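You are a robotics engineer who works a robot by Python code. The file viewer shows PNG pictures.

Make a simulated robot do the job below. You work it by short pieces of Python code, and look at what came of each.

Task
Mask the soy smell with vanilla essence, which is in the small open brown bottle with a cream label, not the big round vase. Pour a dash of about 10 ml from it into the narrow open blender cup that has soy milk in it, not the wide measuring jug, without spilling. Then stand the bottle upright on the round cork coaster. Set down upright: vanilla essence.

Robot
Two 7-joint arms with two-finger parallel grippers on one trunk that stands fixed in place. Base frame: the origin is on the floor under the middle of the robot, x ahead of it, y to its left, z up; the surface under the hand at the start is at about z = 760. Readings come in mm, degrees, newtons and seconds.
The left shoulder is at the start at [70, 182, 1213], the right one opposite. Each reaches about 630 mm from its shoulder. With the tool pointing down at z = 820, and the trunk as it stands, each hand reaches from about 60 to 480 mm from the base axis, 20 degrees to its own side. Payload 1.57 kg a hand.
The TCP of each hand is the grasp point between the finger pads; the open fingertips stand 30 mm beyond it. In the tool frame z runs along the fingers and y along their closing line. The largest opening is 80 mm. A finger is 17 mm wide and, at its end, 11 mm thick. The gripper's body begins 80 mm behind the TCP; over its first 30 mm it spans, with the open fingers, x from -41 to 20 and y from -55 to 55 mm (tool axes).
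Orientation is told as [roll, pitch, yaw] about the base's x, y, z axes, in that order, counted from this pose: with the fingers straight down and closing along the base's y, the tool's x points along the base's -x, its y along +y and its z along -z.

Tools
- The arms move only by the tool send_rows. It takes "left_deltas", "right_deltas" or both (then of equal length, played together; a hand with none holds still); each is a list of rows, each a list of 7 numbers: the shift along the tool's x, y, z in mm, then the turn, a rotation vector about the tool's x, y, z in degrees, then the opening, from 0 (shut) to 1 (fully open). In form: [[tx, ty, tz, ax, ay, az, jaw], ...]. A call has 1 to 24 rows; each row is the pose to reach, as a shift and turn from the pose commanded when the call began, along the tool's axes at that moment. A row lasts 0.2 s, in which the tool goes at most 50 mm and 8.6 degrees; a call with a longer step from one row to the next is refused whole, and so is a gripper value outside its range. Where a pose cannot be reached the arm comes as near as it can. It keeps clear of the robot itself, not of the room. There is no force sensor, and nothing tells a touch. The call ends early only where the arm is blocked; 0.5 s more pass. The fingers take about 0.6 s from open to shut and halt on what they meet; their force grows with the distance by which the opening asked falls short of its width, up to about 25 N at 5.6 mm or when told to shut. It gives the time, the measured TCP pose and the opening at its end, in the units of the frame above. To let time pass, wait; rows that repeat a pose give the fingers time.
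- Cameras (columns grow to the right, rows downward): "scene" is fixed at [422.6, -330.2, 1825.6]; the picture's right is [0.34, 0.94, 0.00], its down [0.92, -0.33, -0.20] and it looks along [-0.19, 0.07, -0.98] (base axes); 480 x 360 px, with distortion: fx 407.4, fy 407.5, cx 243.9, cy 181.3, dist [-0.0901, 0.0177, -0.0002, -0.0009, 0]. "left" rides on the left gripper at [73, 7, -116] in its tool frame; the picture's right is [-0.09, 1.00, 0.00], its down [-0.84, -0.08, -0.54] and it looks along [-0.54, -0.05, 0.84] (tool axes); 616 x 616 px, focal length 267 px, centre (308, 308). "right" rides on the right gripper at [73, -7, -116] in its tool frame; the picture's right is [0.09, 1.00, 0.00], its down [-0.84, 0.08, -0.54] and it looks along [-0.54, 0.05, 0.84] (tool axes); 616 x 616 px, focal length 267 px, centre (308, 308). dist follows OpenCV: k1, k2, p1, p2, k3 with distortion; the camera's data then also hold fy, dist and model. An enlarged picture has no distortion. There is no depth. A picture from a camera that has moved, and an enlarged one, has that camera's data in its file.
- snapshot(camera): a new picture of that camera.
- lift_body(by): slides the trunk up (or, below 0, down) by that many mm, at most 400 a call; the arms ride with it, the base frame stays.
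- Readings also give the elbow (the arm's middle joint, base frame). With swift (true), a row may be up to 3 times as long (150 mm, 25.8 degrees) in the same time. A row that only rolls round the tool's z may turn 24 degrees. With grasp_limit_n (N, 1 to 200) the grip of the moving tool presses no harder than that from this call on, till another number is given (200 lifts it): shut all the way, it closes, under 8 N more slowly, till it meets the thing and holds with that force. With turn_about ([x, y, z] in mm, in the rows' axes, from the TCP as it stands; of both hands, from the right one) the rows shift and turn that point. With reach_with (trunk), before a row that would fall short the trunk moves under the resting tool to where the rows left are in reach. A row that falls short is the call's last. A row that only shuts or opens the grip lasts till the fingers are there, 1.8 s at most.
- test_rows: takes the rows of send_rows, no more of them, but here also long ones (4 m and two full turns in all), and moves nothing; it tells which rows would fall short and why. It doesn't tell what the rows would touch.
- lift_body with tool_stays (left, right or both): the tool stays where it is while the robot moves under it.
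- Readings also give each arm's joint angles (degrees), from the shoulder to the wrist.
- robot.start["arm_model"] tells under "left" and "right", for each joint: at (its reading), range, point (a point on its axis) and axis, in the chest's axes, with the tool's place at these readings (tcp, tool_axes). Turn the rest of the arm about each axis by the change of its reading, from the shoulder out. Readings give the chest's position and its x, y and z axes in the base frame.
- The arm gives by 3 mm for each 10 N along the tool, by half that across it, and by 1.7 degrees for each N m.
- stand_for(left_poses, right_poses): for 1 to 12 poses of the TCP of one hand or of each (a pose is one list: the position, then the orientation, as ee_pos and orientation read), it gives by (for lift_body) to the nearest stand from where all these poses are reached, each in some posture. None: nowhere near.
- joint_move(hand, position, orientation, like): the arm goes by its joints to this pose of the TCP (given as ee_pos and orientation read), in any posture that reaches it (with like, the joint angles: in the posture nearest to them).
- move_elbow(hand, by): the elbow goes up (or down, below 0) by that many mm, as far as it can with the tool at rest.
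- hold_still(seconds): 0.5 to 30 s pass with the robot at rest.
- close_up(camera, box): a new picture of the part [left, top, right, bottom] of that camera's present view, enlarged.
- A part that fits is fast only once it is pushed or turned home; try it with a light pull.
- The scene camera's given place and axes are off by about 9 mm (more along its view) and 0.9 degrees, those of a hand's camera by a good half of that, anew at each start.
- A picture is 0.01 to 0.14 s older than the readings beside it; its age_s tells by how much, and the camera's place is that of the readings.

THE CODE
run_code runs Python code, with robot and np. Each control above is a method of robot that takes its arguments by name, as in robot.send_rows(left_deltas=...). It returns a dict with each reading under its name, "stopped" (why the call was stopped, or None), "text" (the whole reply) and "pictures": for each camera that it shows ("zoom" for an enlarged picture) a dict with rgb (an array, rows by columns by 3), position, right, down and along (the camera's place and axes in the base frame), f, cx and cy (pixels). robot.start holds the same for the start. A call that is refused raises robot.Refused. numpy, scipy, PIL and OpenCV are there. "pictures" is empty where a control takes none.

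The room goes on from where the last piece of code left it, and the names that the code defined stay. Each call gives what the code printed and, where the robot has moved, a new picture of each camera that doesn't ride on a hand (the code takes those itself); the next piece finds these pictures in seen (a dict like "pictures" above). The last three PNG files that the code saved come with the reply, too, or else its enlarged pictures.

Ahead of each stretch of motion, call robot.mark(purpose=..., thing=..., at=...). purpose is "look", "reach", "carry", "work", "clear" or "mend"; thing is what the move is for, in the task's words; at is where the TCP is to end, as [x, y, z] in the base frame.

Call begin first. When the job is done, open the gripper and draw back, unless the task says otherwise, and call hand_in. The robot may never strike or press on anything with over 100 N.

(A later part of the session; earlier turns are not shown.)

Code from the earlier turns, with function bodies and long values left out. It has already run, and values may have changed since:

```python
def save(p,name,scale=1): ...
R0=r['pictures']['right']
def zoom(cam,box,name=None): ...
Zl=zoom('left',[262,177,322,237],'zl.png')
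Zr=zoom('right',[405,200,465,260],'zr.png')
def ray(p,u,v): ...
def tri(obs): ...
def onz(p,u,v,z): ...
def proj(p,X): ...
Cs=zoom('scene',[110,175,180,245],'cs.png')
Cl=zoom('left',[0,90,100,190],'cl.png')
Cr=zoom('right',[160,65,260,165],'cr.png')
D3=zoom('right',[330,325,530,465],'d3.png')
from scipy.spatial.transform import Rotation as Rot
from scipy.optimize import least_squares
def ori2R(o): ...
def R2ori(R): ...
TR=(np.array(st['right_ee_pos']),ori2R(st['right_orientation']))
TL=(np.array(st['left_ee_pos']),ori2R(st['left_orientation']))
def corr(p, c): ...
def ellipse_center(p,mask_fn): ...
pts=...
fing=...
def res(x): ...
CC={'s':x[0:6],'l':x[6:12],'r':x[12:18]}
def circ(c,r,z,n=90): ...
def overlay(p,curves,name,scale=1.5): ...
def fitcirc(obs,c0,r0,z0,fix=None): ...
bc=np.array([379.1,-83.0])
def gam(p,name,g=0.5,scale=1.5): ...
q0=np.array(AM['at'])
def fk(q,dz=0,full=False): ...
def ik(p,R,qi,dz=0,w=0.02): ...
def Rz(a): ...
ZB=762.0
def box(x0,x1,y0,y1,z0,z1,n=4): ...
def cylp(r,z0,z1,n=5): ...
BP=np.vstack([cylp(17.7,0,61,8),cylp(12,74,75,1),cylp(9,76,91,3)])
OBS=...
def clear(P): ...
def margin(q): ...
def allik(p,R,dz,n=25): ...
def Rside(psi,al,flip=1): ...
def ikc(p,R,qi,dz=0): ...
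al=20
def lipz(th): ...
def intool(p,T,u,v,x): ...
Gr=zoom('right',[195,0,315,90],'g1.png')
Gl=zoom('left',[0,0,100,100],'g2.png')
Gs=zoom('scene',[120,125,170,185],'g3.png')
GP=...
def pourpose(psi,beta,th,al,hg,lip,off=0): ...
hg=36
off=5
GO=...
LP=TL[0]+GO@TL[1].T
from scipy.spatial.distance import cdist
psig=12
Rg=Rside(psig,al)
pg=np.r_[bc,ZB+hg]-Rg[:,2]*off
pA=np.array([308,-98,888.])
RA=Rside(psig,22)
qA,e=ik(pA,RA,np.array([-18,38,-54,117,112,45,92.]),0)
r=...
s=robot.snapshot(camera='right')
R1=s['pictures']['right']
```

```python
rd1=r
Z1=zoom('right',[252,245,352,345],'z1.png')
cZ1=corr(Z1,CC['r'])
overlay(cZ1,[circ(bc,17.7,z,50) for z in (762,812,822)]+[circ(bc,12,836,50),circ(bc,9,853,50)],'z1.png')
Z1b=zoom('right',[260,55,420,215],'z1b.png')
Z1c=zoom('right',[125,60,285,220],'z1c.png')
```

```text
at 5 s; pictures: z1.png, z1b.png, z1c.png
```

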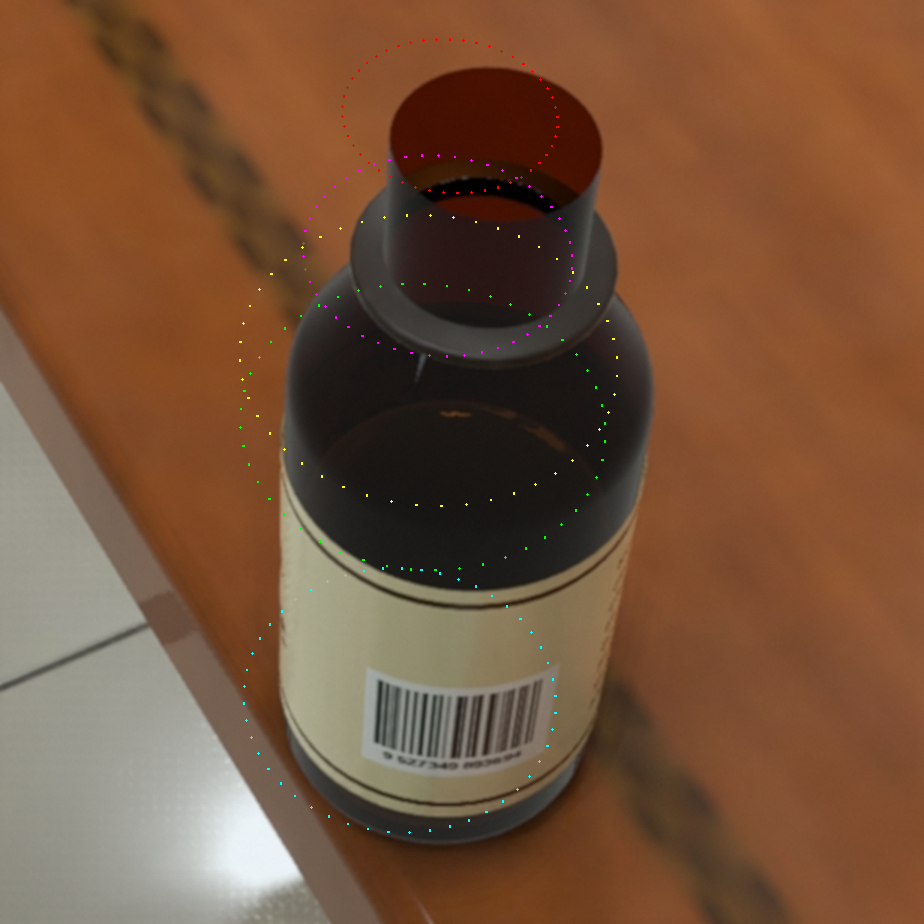

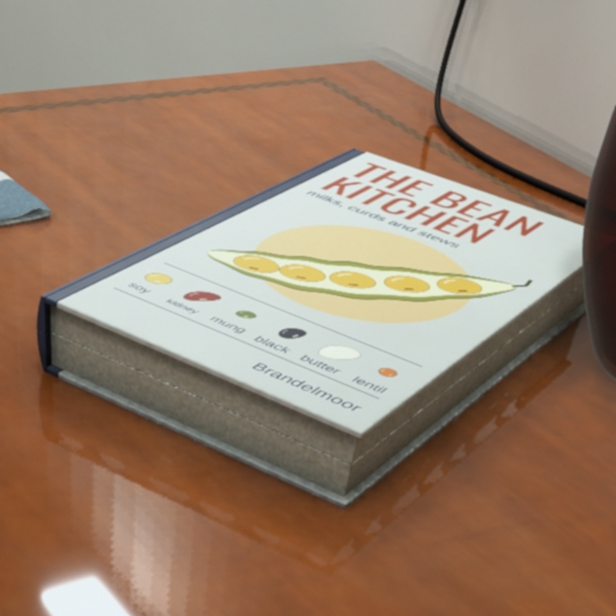

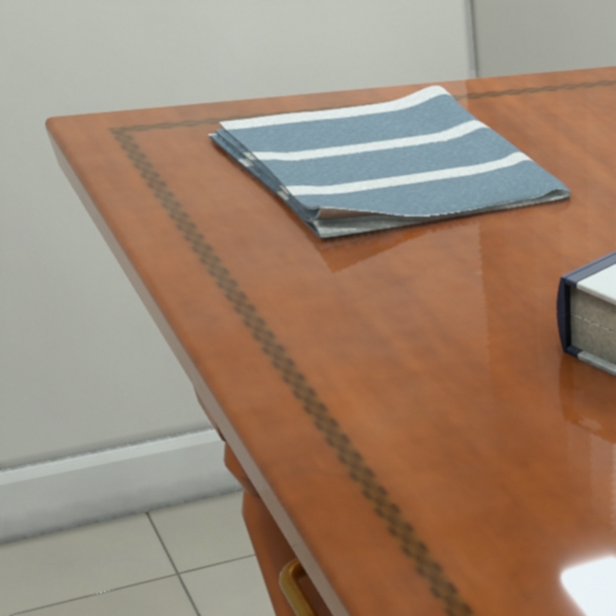

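```python
T1=(np.array(rd1['right_ee_pos']),ori2R(rd1['right_orientation']))
print('cam in tool',T1[1].T@(R1['position']-T1[0]), T1[1].T@R1['along']*100,T1[1].T@R1['right']*100)
pts['mouth'].append(('r1',Z1,496/1.5,144/1.5))
pts['lentil'].append(('r1',Z1b,388,372));pts['soy'].append(('r1',Z1b,158,278));pts['podtip'].append(('r1',Z1b,530,280))
pts['inlay'].append(('r1',Z1b,322,80));pts['tcorner'].append(('r1',Z1b,374,61))
pts['inlay2']=[('r',D3,573,286),('r1',Z1c,113,130)]
def BA(views,extra=None):
    names=list(pts)
    X0=np.array([tri([(p,u,v) for c,p,u,v in pts[n]])[0] for n in names])
    nv=len(views)
    def unpack(x):
        M={'s':x[0:6],'l':x[6:12],'r':x[12:18]};V={v:x[20+6*i:26+6*i] for i,v in enumerate(views)}
        C={'s':M['s']}
        for v in views: C[v]=M[v[0]]+V[v]
        return M,V,C,x[20+6*nv:].reshape(-1,3)
    def res(x):
        M,V,C,X=unpack(x);w=x[18];zt=x[19];r=[]
        r+=list(M['s']/np.array([4,4,7,.55,.55,.55]))
        for k in 'lr': r+=list(M[k]/np.array([3,3,5,.35,.35,.35]))
        for v in views: r+=list(V[v]/np.array([1.2,1.2,1.2,.15,.15,.15]))
        for n,P in zip(names,X):
            for c,p,u,v in pts[n]:
                r+=list((proj(corr(p,C[c]),P)[0]-[u,v])/p['f']/0.001)
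        for c,p,u,v,sx,y in fing:
            T=TR if c=='r' else TL
            r+=list((proj(corr(p,M[c]),T[0]+T[1]@np.array([sx*w,y,zt]))[0]-[u,v])/p['f']/0.006)
        g=lambda n:X[names.index(n)]
        r+=[(w-8)/1,(zt-30)/1,(g('inlay')[2]-760)/5,(g('tcorner')[2]-g('inlay')[2])/1,(g('inlay2')[2]-g('inlay')[2])/1,(g('coast')[2]-g('spot')[2])/.5,(g('coast')[2]-g('inlay')[2]-4)/2]
        return np.array(r)
    sol=least_squares(res,np.r_[np.zeros(18),8,30,np.zeros(6*nv),X0.ravel()],loss='soft_l1')
    M,V,C,X=unpack(sol.x);print(M,V,sol.x[18:20],'cost',sol.cost)
    return M,V,C,dict(zip(names,X))
MM,VV,C2,XX=BA(['l','r','r1'])
for n in XX: print(n,XX[n])
```

```text
cam in tool [  73.35   -5.21 -116.88] [-54.     4.9   84.02] [ 9.21 99.57  0.11]
{'s': array([ 3.18,  0.93, -1.31, -0.09,  0.85, -0.12]), 'l': array([-3.17, -0.5 , 11.88, -0.38, -0.3 , -0.08]), 'r': array([ 2.49, -3.83,  4.65, -0.27, -0.01,  0.06])} {'l': array([-0.89, -0.24, -0.09, -0.04, -0.06, -0.03]), 'r': array([-0.31, -0.32, -0.1 , -0.  , -0.02, -0.02]), 'r1': array([-0.84, -0.78,  0.17, -0.01, -0.05,  0.03])} [ 7.85 29.99] cost 10.560696728474138
mouth [379.52 -85.53 851.42]
coast [ 473.48 -437.49  763.44]
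spot [ 439.67 -446.42  763.56]
cap [ 459.61 -574.08  772.64]
lentil [ 710.78 -101.11  791.74]
soy [756.42  13.42 791.79]
tcorner [1294.81  -22.5   758.69]
inlay [1223.22    7.37  758.81]
podtip [ 835.57 -156.69  792.05]
tab1 [ 184.15 -501.19  882.1 ]
tab2 [ 260.31 -537.49  882.86]
tab3 [ 253.64 -454.01  879.98]
rib [ 260.44 -472.77  872.17]
inlay2 [859.47 373.41 758.67]
at 5 s; pictures: none, as the robot has not moved
```

```python
cZ1=corr(Z1,C2['r1']);cZr=corr(Zr,C2['r']);cZl=corr(Zl,C2['l'])
k=1/1.5
def sc(l): return [(a*k,b*k) for a,b in l]
m,_=fitcirc([(cZ1,sc([(390,137),(490,67),(602,152),(500,221),(420,87),(575,100)])),(cZr,[(368,420),(420,358),(469,395),(415,454)]),(cZl,[(242,385),(292,332),(342,385),(292,436)])],bc,10,853);print('mouth',m,_)
bc=m[:2].copy()
print('bottom',fitcirc([(cZ1,sc([(440,843),(330,806),(540,808),(290,745)])),(cZr,[(146,275),(160,235),(200,195),(250,180),(150,305)]),(cZl,[(270,189),(315,180),(370,202)])],bc,18,760))
print('label top',fitcirc([(cZ1,sc([(475,590),(350,552),(590,556),(290,485),(636,505)])),(cZr,[(237,360),(250,305),(290,265),(350,246),(241,395)]),(cZl,[(240,255),(310,229),(375,262),(397,310)])],bc,18,810))
print('level',fitcirc([(cZ1,sc([(460,400),(370,425),(325,460),(550,425)])),(cZr,[(565/1.5,405/1.5),(571/1.5,450/1.5),(400/1.5,577/1.5),(460/1.5,578/1.5)]),(cZl,[(440/1.5,595/1.5),(500/1.5,593/1.5),(385/1.5,567/1.5)])],bc,16,800,fix=bc))
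overlay(cZ1,[circ(bc,17.7,z,50) for z in (762,811,820)]+[circ(bc,11.7,837,50),circ(bc,9,m[3],50),circ(bc,16.5,796,50),circ(bc,15.5,827,50)],'z1.png')
Cs2=zoom('scene',[110,180,180,232],'cs.png')
cCs,cCl,cCr=corr(Cs,C2['s']),corr(Cl,C2['l']),corr(Cr,C2['r'])
print('rim',fitcirc([(cCr,[(85,270),(115,160),(215,97),(130,420),(230,510),(310,527),(455,350),(420,215)]),(cCs,[(130,175),(150,118),(215,87),(165,243),(220,261)])],[230,-495],45,885))
print('milk',fitcirc([(cCr,[(173,290),(200,195),(300,141),(215,420),(340,503),(472,340)]),(cCs,[(160,185),(180,135),(230,107),(205,249)]),(cCl,[(281,400),(250,300),(150,200),(220,488)])],[230,-495],38,850))
print('glass',fitcirc([(corr(Gr,C2['r']),[(89,10),(105,100),(160,205),(240,272),(310,284),(400,248),(460,150),(479,30)]),(corr(Gl,C2['l']),[(0,40),(60,115),(105,230),(125,350),(100,450),(30,488)]),(corr(Gs,C2['s']),[(178,190),(200,125),(260,85),(200,253),(250,286)])],[120,-440],40,900)[0])
Cl2=zoom('left',[0,100,70,170],'cl.png')
```

```text
mouth [379.82 -85.34   8.91 851.19] [-0.2  0.   0.2 -0.  -0.2 -0.  -0.3  0.5  0.1  0.  -0.3 -0.2  0.1  0.3]
bottom (array([379.39, -85.82,  17.44, 762.42]), array([-0.1,  0.2, -0.6, -0. ,  0.2,  0.2,  0.1, -0. , -0.1,  0.4, -0.2, -0.1]))
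label top (array([379.69, -85.37,  17.88, 811.35]), array([ 0. , -0.3,  0.1, -0.2,  0.2, -0.6,  0.3,  0.3,  0. ,  0.2, -0.4, -0. ,  0.3,  0.1]))
level (array([   379.82, -18771.83,     15.36,    797.72]), array([ 0.2, -0.7, -0.3,  0.8,  0.4, -0. , -1.6, -1.1,  0.8,  0.7,  0.8]))
rim (array([ 232.74, -498.62,   39.58,  892.93]), array([ 0.6, -0.1, -0.9,  0.8, -0.2, -1. ,  0.1,  0.7, -0.4,  0.6, -0.3, -0.7,  0.9]))
milk (array([ 232.2 , -498.33,   35.55,  854.49]), array([ 0.3, -0.3, -0.3,  0.3,  0.2, -0.8,  0.3, -0.1,  0.4, -1.1, -0.4,  0.8,  0.1,  0.7]))
glass [ 120.31 -434.09   43.5   890.86]
at 5 s; pictures: z1.png, cs.png, cl.png
```

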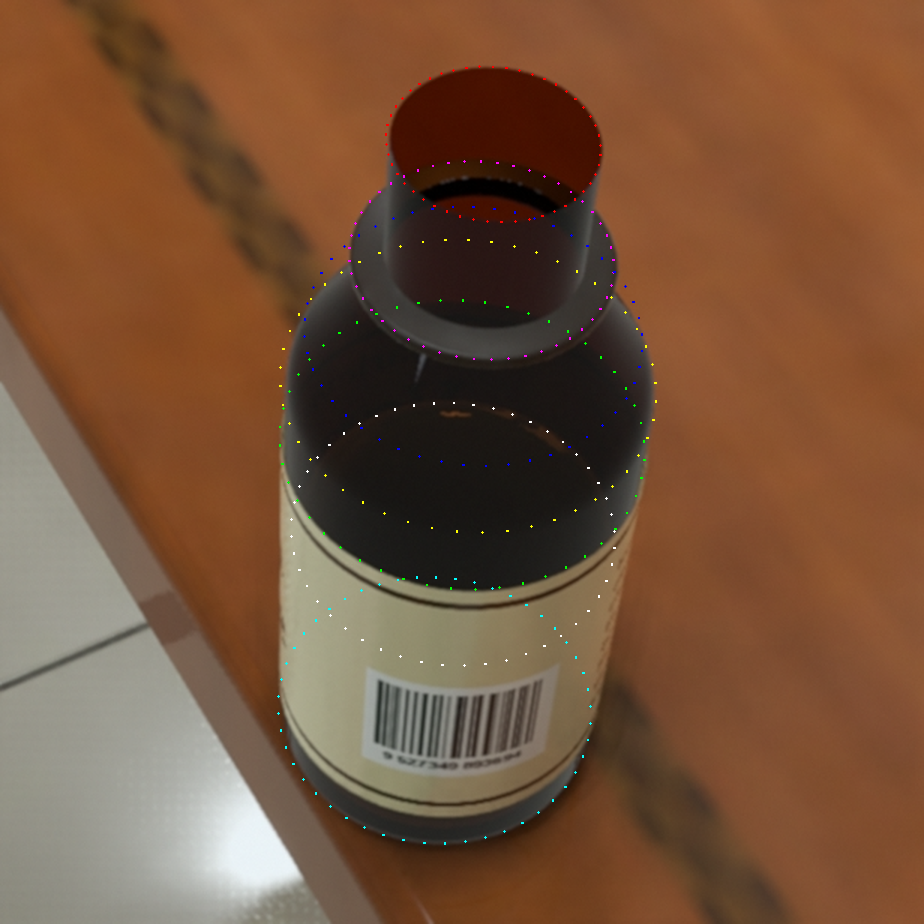

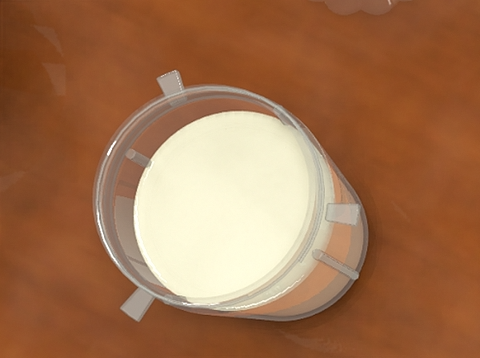

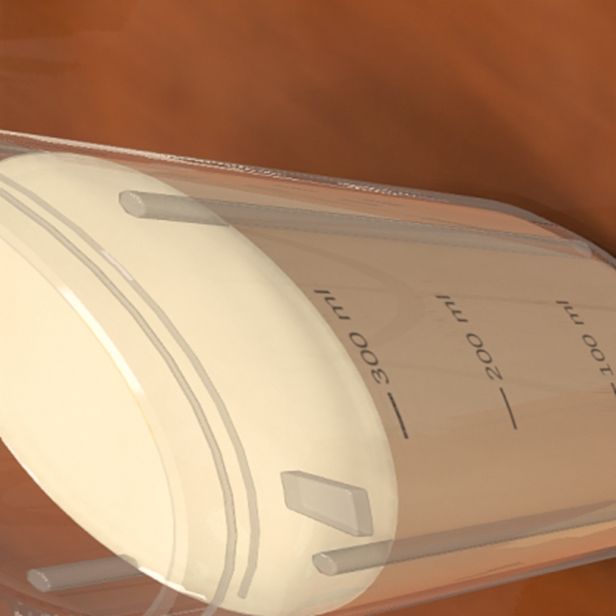

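```python
bc=np.array([379.7,-85.5]);ZB=760.;HB=91.2;hg=37;off=5
cup=np.array([232.6,-498.6]);ZR=893.;coast=np.array([473.8,-437.5])
OBS.update({'cup':(cup,40,ZR),'tabs':(cup,53,886),'glass1':((120.3,-434),45,892)})
CMD=(pA.copy(),RA.copy())
def mkrows(poses,jaw,base=None):
    p0,R0_=base or CMD;out=[]
    jw=np.broadcast_to(jaw,(len(poses),))
    for (p,R),j in zip(poses,jw):
        out.append([float(v) for v in np.r_[R0_.T@(p-p0),np.degrees(Rot.from_matrix(R0_.T@R).as_rotvec()),j]])
    return out
def slerp(Ra,Rb,s): return Ra@Rot.from_rotvec(Rot.from_matrix(Ra.T@Rb).as_rotvec()*s).as_matrix()
Rg=Rside(psig,al);pg=np.r_[bc,ZB+hg]-Rg[:,2]*off
def lipH(th): return np.interp(th,[0,15,30,45,60,70,78,84,90,100],[112,108,96,80,62,49,38,31,27,27])
def PP(th,psi,beta,dl=10):
    a=np.radians(psi+beta);lip=np.r_[cup-dl*np.array([np.cos(a),np.sin(a)]),ZR+lipH(th)]
    return pourpose(psi,beta,th,al,hg,lip,off)
for psi,beta in ((-85,80),(-78,78),(-92,85)):
    seq=[(pg,Rg),(pg+[-5,-20,70],Rg),(np.array([320,-280,930.]),Rside(-30,al)),(np.array([260,-420,950.]),Rside(-65,al))]+[PP(th,psi,beta)[:2] for th in (0,30,60,78,92,60,30,0)]+[(np.array([350,-460,930.]),Rside(-55,al)),(np.r_[coast,870.],Rside(-35,al)),(np.r_[coast,802.],Rside(-35,al))]
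    t=robot.test_rows(right_deltas=mkrows(seq,1.0));print(psi,beta,t['text'])
```

```text
-85 80 right hand would fall short: row 15 (row 15: the arm is stretched; short by 23.0 mm and 0.0 degrees; the last pose is in reach with the trunk moved by -100.0 mm; with reach_with the robot looks for a place from which the rows are in reach)
-78 78 right hand would fall short: row 15 (row 15: the arm is stretched; short by 22.0 mm and 0.0 degrees; the last pose is in reach with the trunk moved by -100.0 mm; with reach_with the robot looks for a place from which the rows are in reach)
-92 85 right hand would fall short: row 15 (row 15: the arm is stretched; short by 24.0 mm and 0.0 degrees; the last pose is in reach with the trunk moved by -100.0 mm; with reach_with the robot looks for a place from which the rows are in reach)
at 5 s; pictures: scene
```

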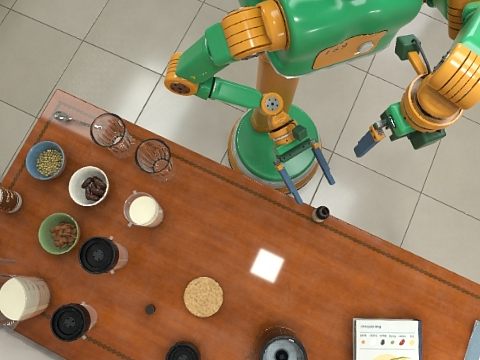

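```python
def camT(p): return np.array(p['position']),np.stack([p['right'],p['down'],p['along']],1)
cp,cR=camT(corr(R0,MM['r']));MNT=(TR[1].T@(cp-TR[0]),TR[1].T@cR);print('mount',MNT[0])
def tool_from_cam(p):
    cp,cR=camT(p);R=cR@MNT[1].T;return cp-R@MNT[0],R
tp,tR=tool_from_cam(corr(R1,C2['r1']));print(tp,R2ori(tR),CMD[0],R2ori(CMD[1]))
bias=CMD[0]-tp;print('bias',bias)
def bez(P,s):
    P=[np.array(p,float) for p in P]
    while len(P)>1:P=[a+(b-a)*s for a,b in zip(P[:-1],P[1:])]
    return P[0]
def ease(n): 
    s=np.arange(1,n+1)/n;return s*s*(3-2*s)
def go(poses,jaw,**kw):
    global CMD
    r=robot.send_rows(right_deltas=mkrows(poses,jaw),**kw)
    if r['stopped']: print('STOPPED',r['stopped']);print(r['text'])
    CMD=(poses[-1][0].copy(),poses[-1][1].copy())
    print('t',r['clock'],'pos',r['right_ee_pos'],'cmd',CMD[0],'ori err',np.degrees(Rot.from_matrix(ori2R(r['right_orientation'])@CMD[1].T).as_rotvec()),'gap',r['right_finger_gap'],'q',r['right_joint angles'],'chest',r['chest position'])
    return r
pgc=pg+np.r_[bias[:2]*0.7,0]
poses=[(bez([CMD[0],pgc-Rg[:,2]*55,pgc],s),slerp(CMD[1],Rg,s)) for s in ease(8)]
print(np.array([p for p,_ in poses]))
robot.mark(purpose='reach',thing='vanilla essence bottle',at=[float(v) for v in pgc])
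r=go(poses,1.0)
s=robot.snapshot(camera='right');R2=s['pictures']['right'];save(R2,'right.png',1.5);rd2=r
```

```text
mount [  75.02   -5.89 -108.7 ]
[ 306.27 -101.52  888.77] [  -0.29   68.   -168.39] [308. -98. 888.] [  -0.   68. -168.]
bias [ 1.73  3.52 -0.77]
[[309.59 -97.71 882.04]
 [314.35 -96.8  867.24]
 [322.52 -95.2  848.57]
 [333.96 -92.88 830.44]
 [347.61 -90.06 815.79]
 [361.32 -87.19 805.85]
 [372.03 -84.92 800.42]
 [376.32 -84.01 798.71]]
t 6.7 pos [375.8, -84.0, 799.9] cmd [376.32 -84.01 798.71] ori err [ 0.05  0.11 -0.21] gap 80.0 q [-1.4, 20.2, -55.1, 73.5, 90.5, 36.5, 119.6] chest [1.3, -1.2, 1213.2]
at 7 s; pictures: scene, right.png
```

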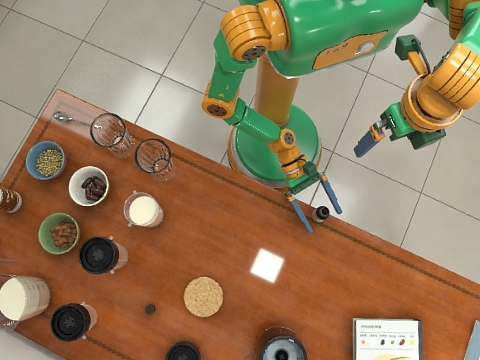

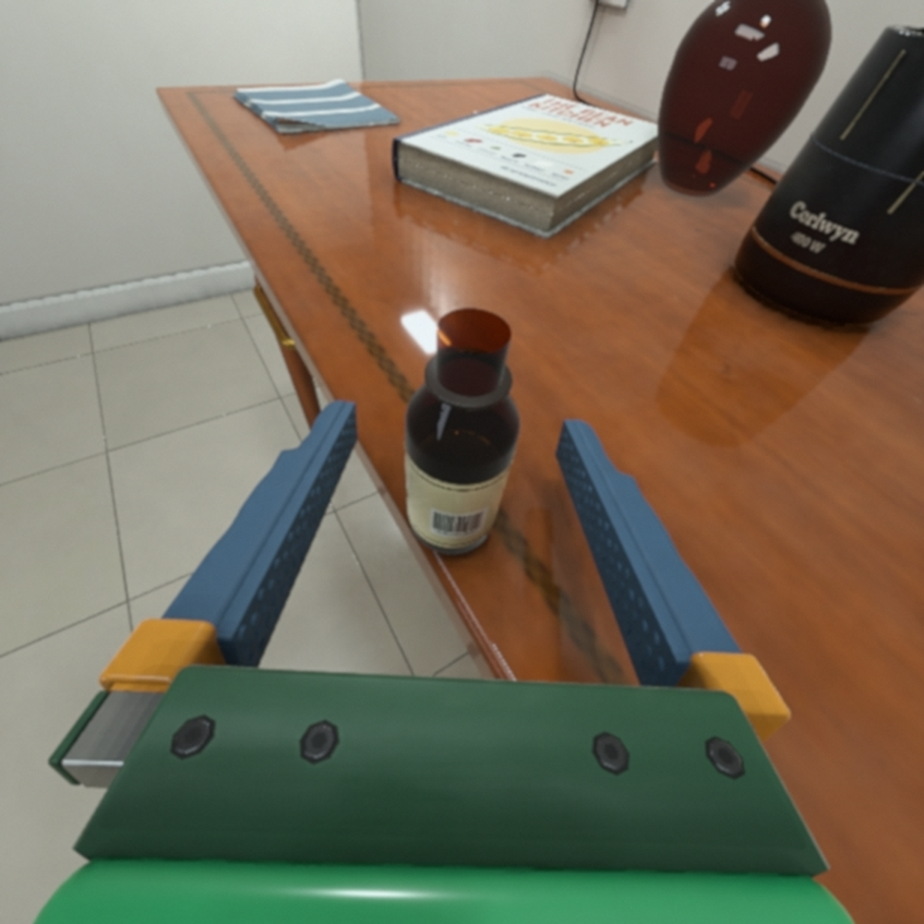

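```python
Z2=zoom('right',[218,195,398,375],'z2.png')
def toolcam(p):
    q=dict(p);q['position']=MNT[0];q['right'],q['down'],q['along']=MNT[1].T;return q
def viacam(p,T):
    q=dict(p);q['position']=T[0]+T[1]@MNT[0];q['right'],q['down'],q['along']=(T[1]@MNT[1]).T;return q
cZ2=viacam(Z2,CMD)
overlay(cZ2,[circ(bc,17.7,z,50) for z in (762,811)]+[circ(bc,11.7,837,50),circ(bc,9,851.2,50),circ(bc,16,797,50)],'z2.png')
Z2z=zoom('right',[258,235,358,335]);gam(Z2z,'g1.png',.45)
```

```text
at 7 s; pictures: z2.png, g1.png
```

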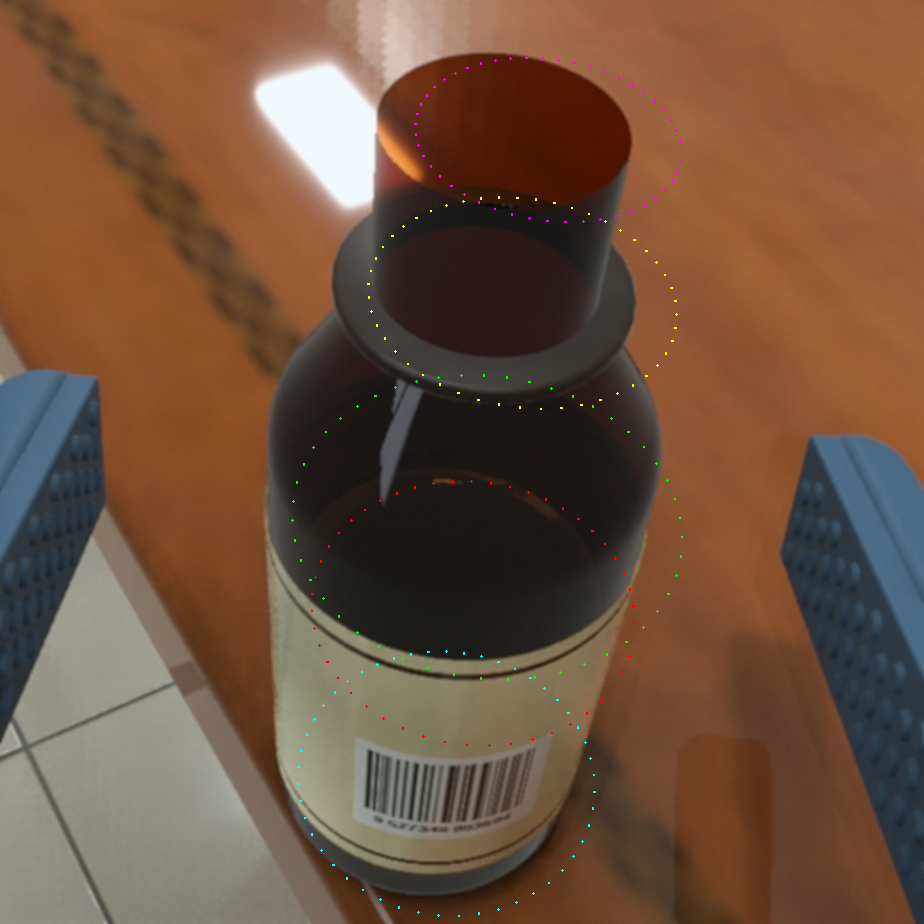

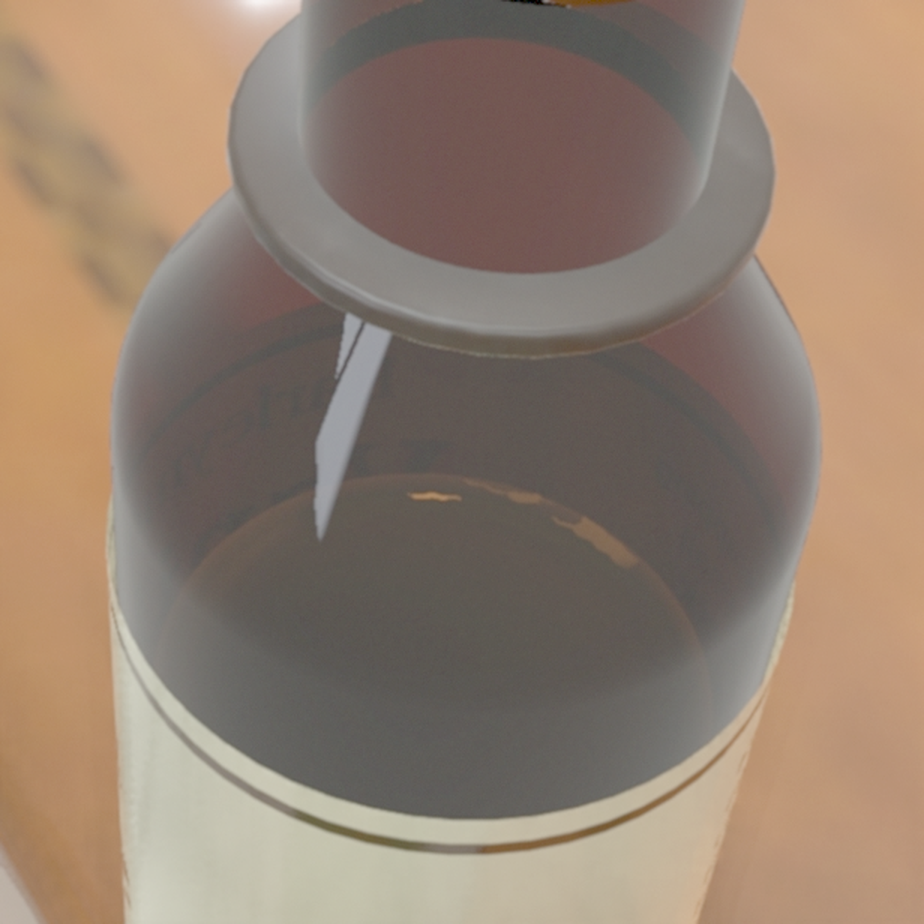

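```python
robot.mark(purpose='reach',thing='vanilla essence bottle',at=[float(v) for v in CMD[0]])
r=go([CMD],0.0,grasp_limit_n=20)
s=robot.snapshot(camera='right');R3=s['pictures']['right'];save(R3,'right.png',1.5);rd3=r;GRASP=CMD
Z3=zoom('right',[218,195,398,375],'z3.png')
Z3z=zoom('right',[258,235,358,335]);gam(Z3z,'g1.png',.45)
```

```text
t 8.2 pos [375.8, -84.1, 799.6] cmd [376.32 -84.01 798.71] ori err [ 0.17 -0.17 -0.12] gap 34.1 q [-1.2, 20.1, -55.2, 73.0, 90.0, 36.6, 120.4] chest [1.2, -1.4, 1212.6]
at 8 s; pictures: scene, right.png, z3.png, g1.png
```

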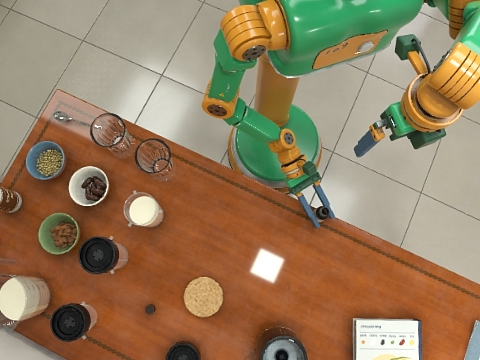

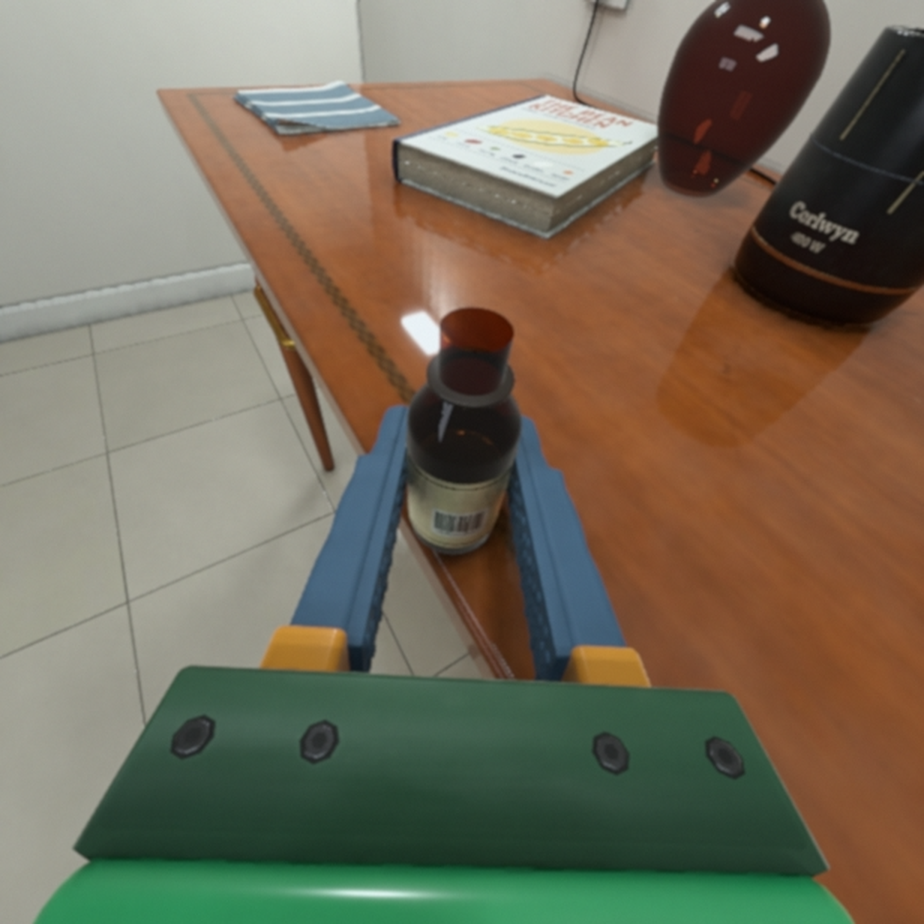

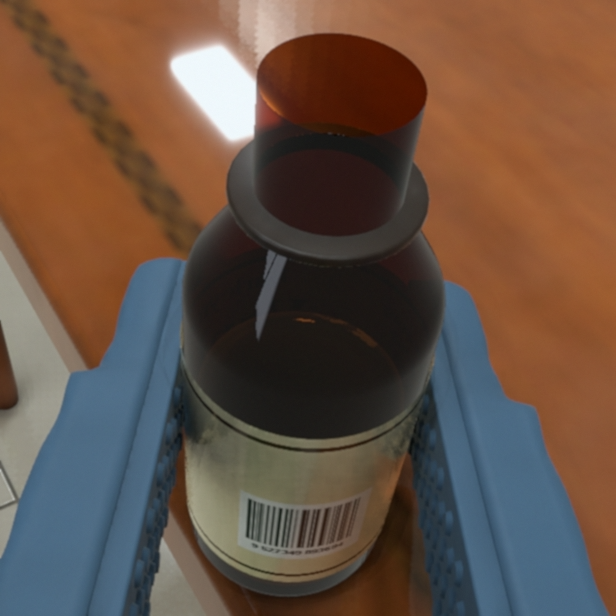

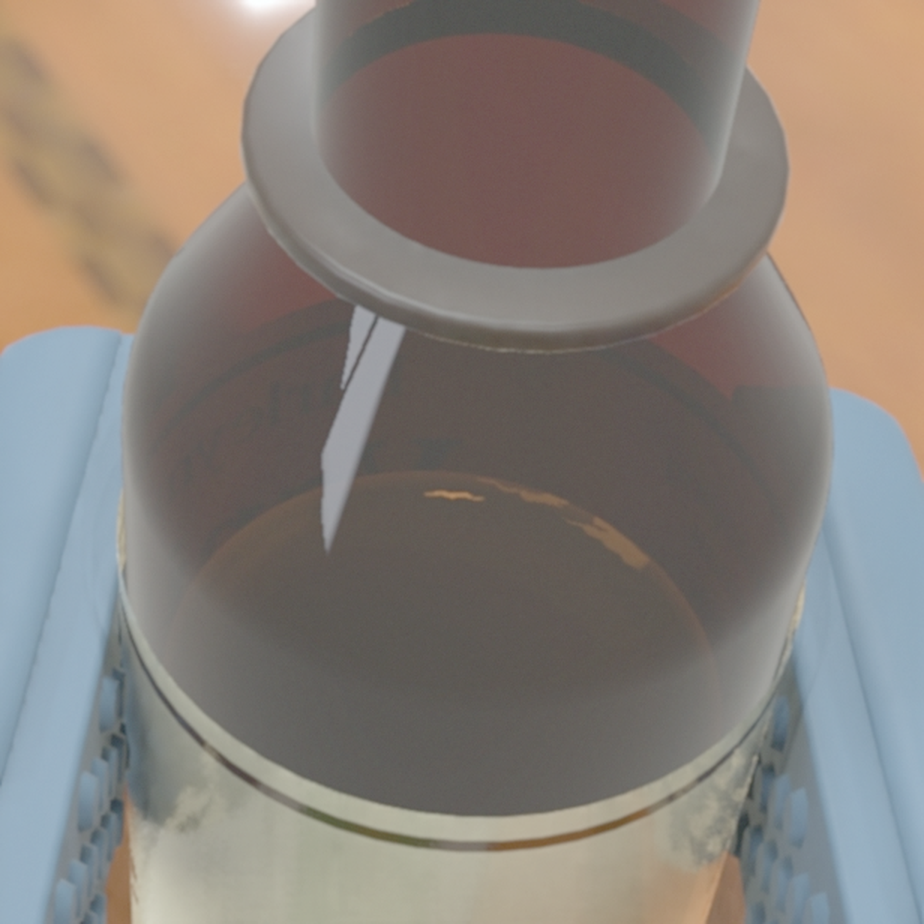

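```python
cZ3=viacam(Z3,GRASP);cZ3z=viacam(Z3z,GRASP)
obsB=[(cZ3,8.9,91.2,[(257,80),(332,33),(427,95),(348,136),(280,47),(405,58),(280,117),(400,128)]),
      (cZ3,17.85,51.3,[(310,438),(230,414),(400,416),(195,378)]),
      (cZ3z,17.85,51.3,sc([(490,816),(300,771),(650,778),(170,672),(770,680)])),
      (cZ3,17.45,2.4,[(280,597),(225,576),(350,574)])]
def fb(x):
    o=[]
    for p,r_,z,uv in obsB:
        for u,v in uv:
            P=onz(p,u,v,x[2]+z);o.append(np.linalg.norm(P[:2]-x[:2]-x[3:5]*(z-40)*np.pi/180)-r_)
    return np.r_[o,x[3:5]*.3]
sb=least_squares(fb,[380,-84,760,0,0]);print(sb.x,np.round(sb.fun,1))
b3=sb.x[:2];zb3=sb.x[2]
print('base in tool',GRASP[1].T@(np.r_[b3,zb3]-GRASP[0]))
lv=fitcirc([(cZ3z,sc([(430,470),(330,482),(250,520),(200,570),(172,625),(550,493),(630,543),(690,610),(718,690)]))],b3,16,797,fix=b3);print('level',lv[0][2],lv[0][3]-zb3,lv[1])
def sil(p,u,v,c):
    o,d=ray(p,u,v);t=-((o[:2]-c)@d[:2])/(d[:2]@d[:2]);P=o+d*t;return np.linalg.norm(P[:2]-c),P[2]-zb3
prof=[(17.5,2),(17.5,30),(17.5,56),(17.2,60),(16.2,64),(14.3,68),(11.7,71.5),(9.2,74),(8.9,77.5),(8.9,91.2)]
overlay(cZ3,[circ(b3,r_,zb3+z,70) for r_,z in prof[2:]],'z3.png')
overlay(cZ3z,[circ(b3,lv[0][2],lv[0][3],90),circ(b3,17.85,zb3+51.3)],'z3z.png')
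```

```text
[382.15 -82.62 758.28   0.42  -0.  ] [ 0.   0.2  0.  -0.2 -0.2 -0.1  0.2 -0.  -0.   0.1  0.3 -0.1  0.1 -0.1 -0.1 -0.1 -0.1  0.2 -0.  -0.2  0.1 -0. ]
base in tool [-35.94  -0.15  19.46]
level 15.548392798913495 37.965192623001826 [ 0.   0.1  0.2  0.1  0.   0.  -0.3 -0.2 -0.1]
at 8 s; pictures: z3.png, z3z.png
```

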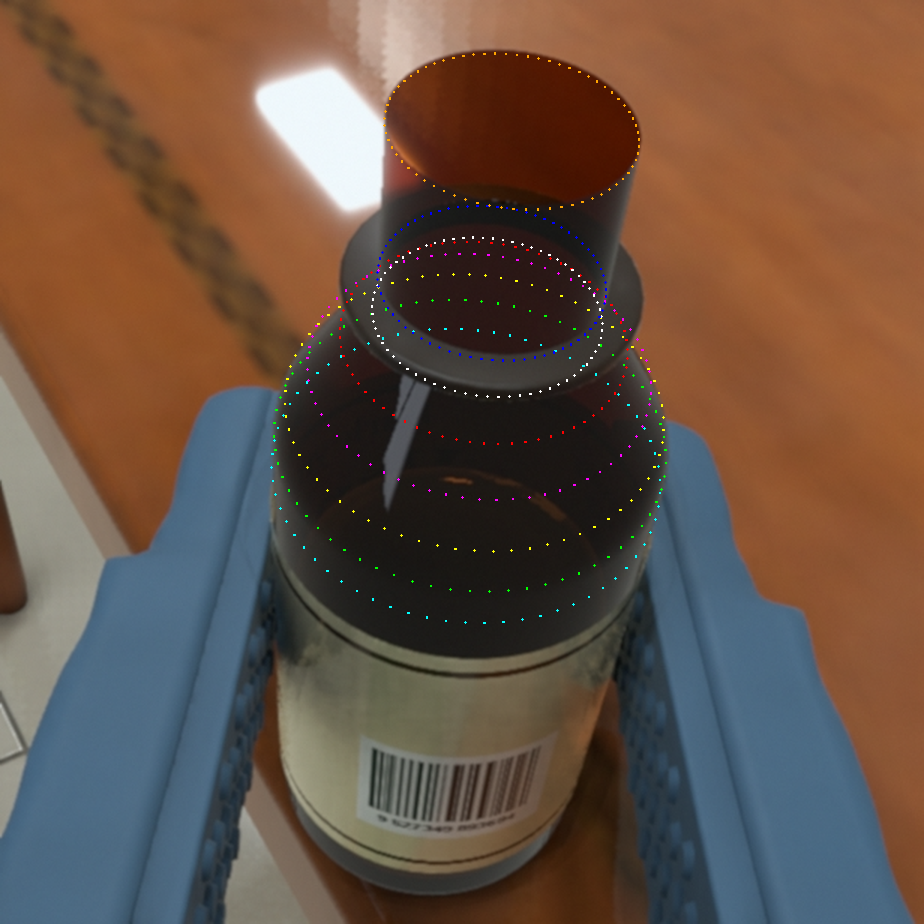

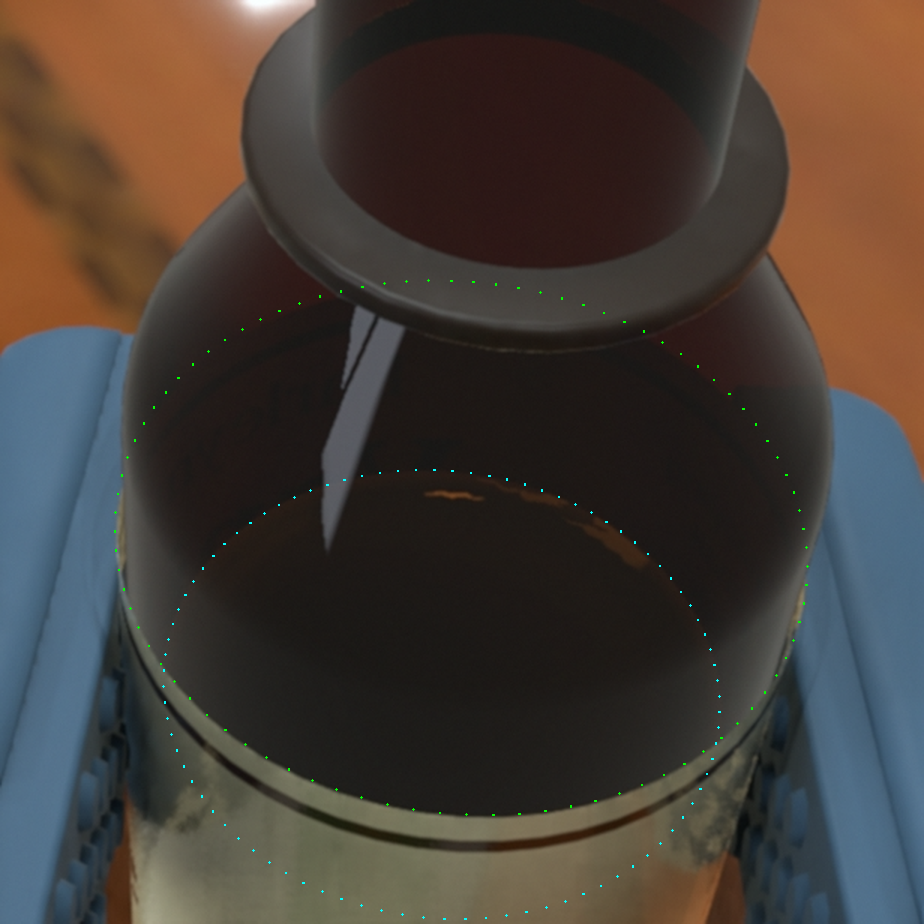

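```python
def vol_curve(rn,floor=3.5):
    zs=np.arange(floor+.25,91.2,.5);ro=np.interp(zs,[p[1] for p in prof],[p[0] for p in prof]);ri=np.maximum(ro-2,rn)
    ri[zs>75]=rn
    def V(th,head=0):
        t=np.radians(th);h0=91.2*np.cos(t)-rn*np.sin(t)+head
        xc=(zs*np.cos(t)-h0)/np.sin(t);u=np.clip(xc/ri,-1,1)
        return float((ri**2*(np.arccos(u)-u*np.sqrt(1-u*u))).sum()*.5/1000)
    return V
for rn in (7,8.5):
    V=vol_curve(rn);print(rn,[(t,round(V(t),1)) for t in (70,74,76,78,80,82,84,86,88,90)],'head1',round(V(84,1)-V(84),1))
# bottle in the hand
hg=GRASP[0][2]-zb3-1.7+0.0; 
bt=GRASP[1].T@(np.r_[b3,zb3+0.8]-GRASP[0]);ut=GRASP[1].T@np.array([0,0,1.]);print(bt,ut)
def pourpose2(psi,beta,th,lip):
    a=np.radians(psi+beta);d=np.array([np.cos(a),np.sin(a),0]);Rb=Rot.from_rotvec(np.cross([0,0,1],d)*np.radians(th)).as_matrix()
    base=lip-Rb@(d*8.9+[0,0,HB]);R=Rb@Rside(psi,al)
    return base-R@bt,R
BPt=bt+BP@(Rg.T).T
ALLP=np.vstack([GP,BPt])
PSI,BETA=-85,80
def lipH(th): return np.interp(th,[0,15,30,45,60,70,76,82,88,100],[114,109,97,81,62,49,40,33,28,27])
def PP(th,dl=10):
    a=np.radians(PSI+BETA);return pourpose2(PSI,BETA,th,np.r_[cup-dl*np.array([np.cos(a),np.sin(a)]),ZR+lipH(th)])
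for th in (0,15,30,45,60,70,76,82,88,92):
    p,R=PP(th);print(th,np.round(p),clear(p+ALLP@R.T))
```

```text
7 [(70, 44.1), (74, 40.1), (76, 37.2), (78, 33.7), (80, 29.9), (82, 26.0), (84, 22.0), (86, 18.1), (88, 14.3), (90, 10.6)] head1 2.2
8.5 [(70, 42.6), (74, 37.9), (76, 34.6), (78, 30.9), (80, 26.9), (82, 23.0), (84, 19.0), (86, 15.1), (88, 11.4), (90, 8.0)] head1 2.2
[-35.19  -0.15  19.19] [ 0.94 -0.   -0.34]
0 [ 213. -491.  955.] {'cup': 23, 'tabs': 30, 'glass1': 54, 'glass2': 109, 'lid1': 71, 'blender': 359, 'table': 155}
15 [ 200. -490.  955.] {'cup': 19, 'tabs': 26, 'glass1': 41, 'glass2': 93, 'lid1': 77, 'blender': 358, 'table': 151}
30 [ 189. -489.  950.] {'cup': 16, 'tabs': 21, 'glass1': 31, 'glass2': 75, 'lid1': 84, 'blender': 352, 'table': 146}
45 [ 180. -488.  945.] {'cup': 16, 'tabs': 22, 'glass1': 22, 'glass2': 63, 'lid1': 93, 'blender': 337, 'table': 142}
60 [ 174. -488.  938.] {'cup': 17, 'tabs': 17, 'glass1': 16, 'glass2': 56, 'lid1': 98, 'blender': 316, 'table': 139}
70 [ 171. -487.  934.] {'cup': 14, 'tabs': 16, 'glass1': 15, 'glass2': 52, 'lid1': 93, 'blender': 301, 'table': 136}
76 [ 171. -487.  930.] {'cup': 11, 'tabs': 13, 'glass1': 14, 'glass2': 50, 'lid1': 90, 'blender': 293, 'table': 133}
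82 [ 171. -487.  929.] {'cup': 11, 'tabs': 12, 'glass1': 15, 'glass2': 49, 'lid1': 88, 'blender': 284, 'table': 133}
88 [ 171. -487.  929.] {'cup': 13, 'tabs': 11, 'glass1': 16, 'glass2': 49, 'lid1': 87, 'blender': 277, 'table': 135}
92 [ 172. -487.  933.] {'cup': 16, 'tabs': 14, 'glass1': 18, 'glass2': 50, 'lid1': 87, 'blender': 274, 'table': 138}
at 8 s; pictures: none, as the robot has not moved
```

```python
def sstep(x): x=np.clip(x,0,1);return x*x*(3-2*x)
def trap(n,a=0.22):
    t=(np.arange(n)+.5)/n;v=np.minimum(1,np.minimum(t,1-t)/a);return np.cumsum(v)/v.sum()
def orient(psi,th):
    a=np.radians(psi+BETA);d=np.array([np.cos(a),np.sin(a),0])
    return Rot.from_rotvec(np.cross([0,0,1],d)*np.radians(th)).as_matrix()@Rside(psi,al)
from scipy.interpolate import CubicSpline
pE=PP(45)[0]
kn=[0,.10,.25,.45,.65,.82,1]
way=[GRASP[0],GRASP[0]+[0,-5,38],[370,-165,890],[335,-315,935],[268,-435,958],[215,-480,958],pE]
cs=CubicSpline(kn,np.array(way,float))
def carry(s):
    psi=psig+(PSI-psig)*np.interp(s,[0,.06,.2,.65,.85,1],[0,0,.14,.82,.99,1]);th=45*np.interp(s,[0,.6,.75,1],[0,0,.25,1])
    return cs(s),orient(psi,th)
poses=[carry(s) for s in trap(24)]
prev=CMD;q=np.array(rd3['right_joint angles'])
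for p,R in poses:
    c=clear(p+ALLP@R.T);q,e=ik(p,R,q)
    print(np.round(p),round(np.linalg.norm(p-prev[0])),round(np.degrees(Rot.from_matrix(R@prev[1].T).magnitude()),1),{k:c[k] for k in('cup','tabs','glass1','lid1','table')},np.round(q));prev=(p,R)
print(robot.test_rows(right_deltas=mkrows(poses,0.0))['text'])
```

```text
[376. -83. 801.] 2 0.0 {'cup': 287, 'tabs': 274, 'glass1': 211, 'lid1': 406, 'table': 0} [ -1.  20. -55.  73.  91.  36. 120.]
[376. -81. 806.] 6 0.0 {'cup': 289, 'tabs': 276, 'glass1': 213, 'lid1': 408, 'table': 6} [ -2.  20. -54.  76.  93.  36. 116.]
[376. -80. 816.] 10 0.0 {'cup': 289, 'tabs': 277, 'glass1': 214, 'lid1': 408, 'table': 15} [ -3.  21. -53.  80.  96.  35. 111.]
[376. -85. 829.] 14 2.0 {'cup': 293, 'tabs': 281, 'glass1': 218, 'lid1': 411, 'table': 29} [ -5.  22. -51.  86. 102.  37. 104.]
[376. -98. 847.] 22 4.4 {'cup': 296, 'tabs': 283, 'glass1': 224, 'lid1': 410, 'table': 46} [ -8.  23. -49.  93. 108.  41.  97.]
[ 374. -122.  867.] 31 5.2 {'cup': 287, 'tabs': 275, 'glass1': 224, 'lid1': 400, 'table': 66} [-10.  26. -47. 102. 114.  46.  91.]
[ 371. -154.  885.] 37 6.8 {'cup': 276, 'tabs': 265, 'glass1': 221, 'lid1': 381, 'table': 84} [-13.  28. -43. 109. 118.  52.  88.]
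[ 366. -191.  900.] 41 7.8 {'cup': 253, 'tabs': 241, 'glass1': 211, 'lid1': 348, 'table': 100} [-16.  30. -39. 114. 120.  59.  86.]
[ 359. -231.  914.] 43 7.8 {'cup': 224, 'tabs': 211, 'glass1': 196, 'lid1': 305, 'table': 113} [-19.  32. -34. 119. 123.  64.  86.]
[ 349. -272.  925.] 44 7.8 {'cup': 184, 'tabs': 172, 'glass1': 177, 'lid1': 259, 'table': 124} [-22.  34. -28. 123. 126.  69.  86.]
[ 336. -313.  934.] 44 7.8 {'cup': 144, 'tabs': 132, 'glass1': 152, 'lid1': 216, 'table': 134} [-25.  35. -22. 125. 129.  73.  87.]
[ 320. -350.  943.] 42 7.8 {'cup': 104, 'tabs': 94, 'glass1': 130, 'lid1': 176, 'table': 142} [-28.  37. -15. 127. 133.  77.  88.]
[ 302. -385.  950.] 39 7.8 {'cup': 69, 'tabs': 64, 'glass1': 113, 'lid1': 143, 'table': 149} [-30.  37.  -9. 127. 136.  81.  89.]
[ 283. -415.  955.] 36 7.8 {'cup': 44, 'tabs': 38, 'glass1': 100, 'lid1': 119, 'table': 154} [-31.  37.  -4. 127. 139.  85.  89.]
[ 264. -439.  959.] 31 8.2 {'cup': 27, 'tabs': 33, 'glass1': 86, 'lid1': 106, 'table': 157} [-29.  37.   0. 126. 142.  91.  85.]
[ 247. -458.  960.] 26 5.9 {'cup': 25, 'tabs': 32, 'glass1': 71, 'lid1': 95, 'table': 157} [-30.  38.   4. 125. 145.  94.  82.]
[ 230. -471.  960.] 21 6.7 {'cup': 24, 'tabs': 31, 'glass1': 58, 'lid1': 84, 'table': 156} [-30.  38.   6. 123. 148.  98.  78.]
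[ 215. -480.  958.] 18 8.4 {'cup': 21, 'tabs': 28, 'glass1': 48, 'lid1': 79, 'table': 153} [-27.  39.   6. 120. 150. 103.  73.]
[ 202. -485.  955.] 15 7.7 {'cup': 18, 'tabs': 25, 'glass1': 40, 'lid1': 80, 'table': 150} [-25.  40.   5. 117. 152. 107.  68.]
[ 192. -488.  952.] 10 6.1 {'cup': 17, 'tabs': 22, 'glass1': 33, 'lid1': 83, 'table': 147} [-25.  42.   5. 116. 154. 109.  64.]
[ 186. -488.  949.] 7 4.8 {'cup': 21, 'tabs': 21, 'glass1': 28, 'lid1': 87, 'table': 145} [-25.  42.   3. 115. 154. 111.  62.]
[ 182. -488.  947.] 4 3.4 {'cup': 18, 'tabs': 21, 'glass1': 25, 'lid1': 91, 'table': 144} [-24.  43.   2. 113. 155. 112.  60.]
[ 180. -488.  945.] 2 2.0 {'cup': 17, 'tabs': 23, 'glass1': 23, 'lid1': 93, 'table': 143} [-24.  43.   2. 113. 155. 112.  58.]
[ 180. -488.  945.] 1 0.7 {'cup': 16, 'tabs': 22, 'glass1': 22, 'lid1': 93, 'table': 142} [-24.  43.   1. 112. 155. 113.  58.]
every row is in reach
at 8 s; pictures: scene
```

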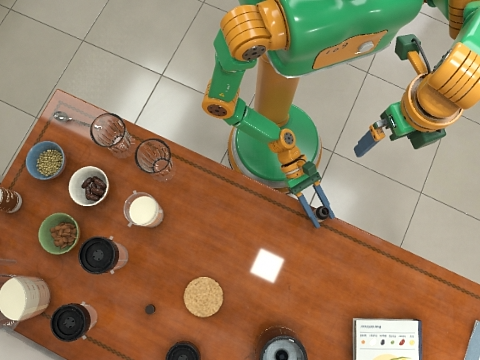

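```python
kn=[0,.05,.11,.25,.45,.65,.82,1]
way=[GRASP[0],GRASP[0]+[0,-0.5,19],GRASP[0]+[0,-9,42],[370,-165,890],[335,-315,937],[268,-435,962],[215,-480,962],pE]
cs=CubicSpline(kn,np.array(way,float))
poses=[carry(s) for s in trap(24)]
print(np.array([p for p,_ in poses[:6]]),robot.test_rows(right_deltas=mkrows(poses,0.0))['text'])
robot.mark(purpose='carry',thing='vanilla essence bottle, to the blender cup',at=[float(v) for v in pE])
r=go(poses,0.0)
s=robot.snapshot(camera='right');R4=s['pictures']['right'];save(R4,'right.png',1.5);rd4=r;T4=CMD
S4=zoom('scene',[90,130,230,235],'s4.png')
```

```text
[[ 376.29  -83.96  800.61]
 [ 376.25  -83.87  806.34]
 [ 376.3   -84.32  815.98]
 [ 376.41  -87.3   829.57]
 [ 376.12  -97.88  846.91]
 [ 374.59 -121.35  866.55]] every row is in reach
t 13.3 pos [179.5, -489.0, 944.8] cmd [ 179.72 -488.07  944.67] ori err [-0.09 -0.07 -0.14] gap 33.8 q [-19.7, 20.3, 16.3, 112.9, 134.4, 98.7, 37.2] chest [1.2, -2.6, 1212.9]
at 13 s; pictures: scene, right.png, s4.png
```

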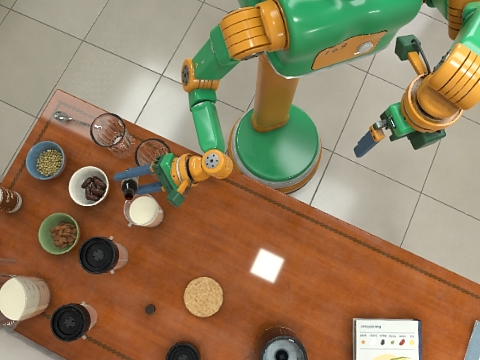

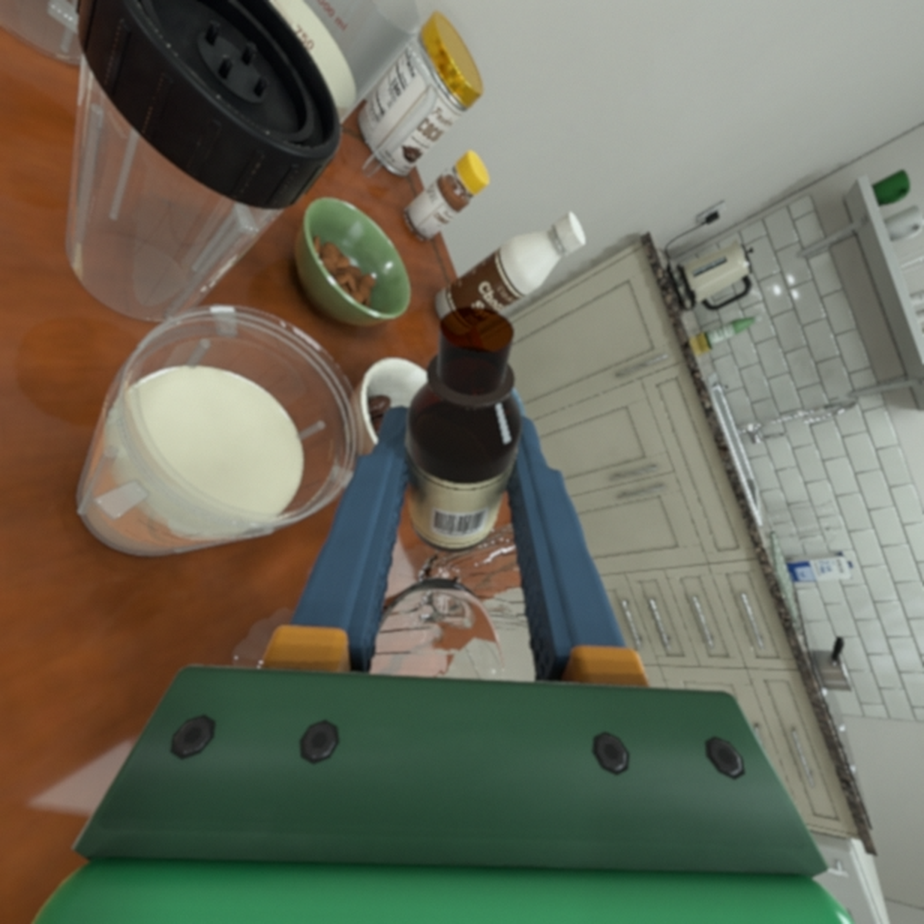

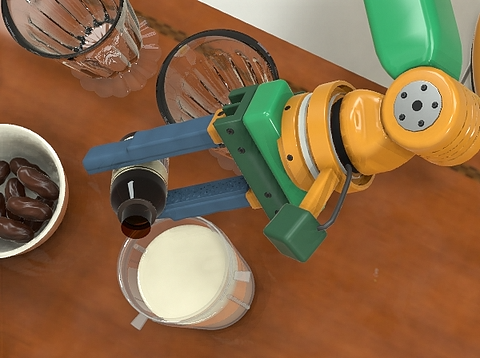

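```python
Z4=zoom('right',[40,185,250,395]);cZ4=viacam(Z4,T4)
overlay(cZ4,[circ(cup,39.6,ZR,80),circ(cup,35.5,854.5,80)],'z4.png')
Z4b=zoom('right',[218,195,398,375],'z4b.png')
Sm0=zoom('scene',[110,180,180,232],'sm0.png')
Lm0=zoom('left',[0,100,70,170])
print(tri([(corr(S4,C2['s']),136,226),(viacam(Z4b,T4),342,85)]), T4[0]+T4[1]@(bt+ut*HB))
```

```text
(array([ 216.44, -497.64,  979.52]), [0.8, 0.8]) [ 216.37 -497.18  980.29]
at 13 s; pictures: z4.png, z4b.png, sm0.png
```

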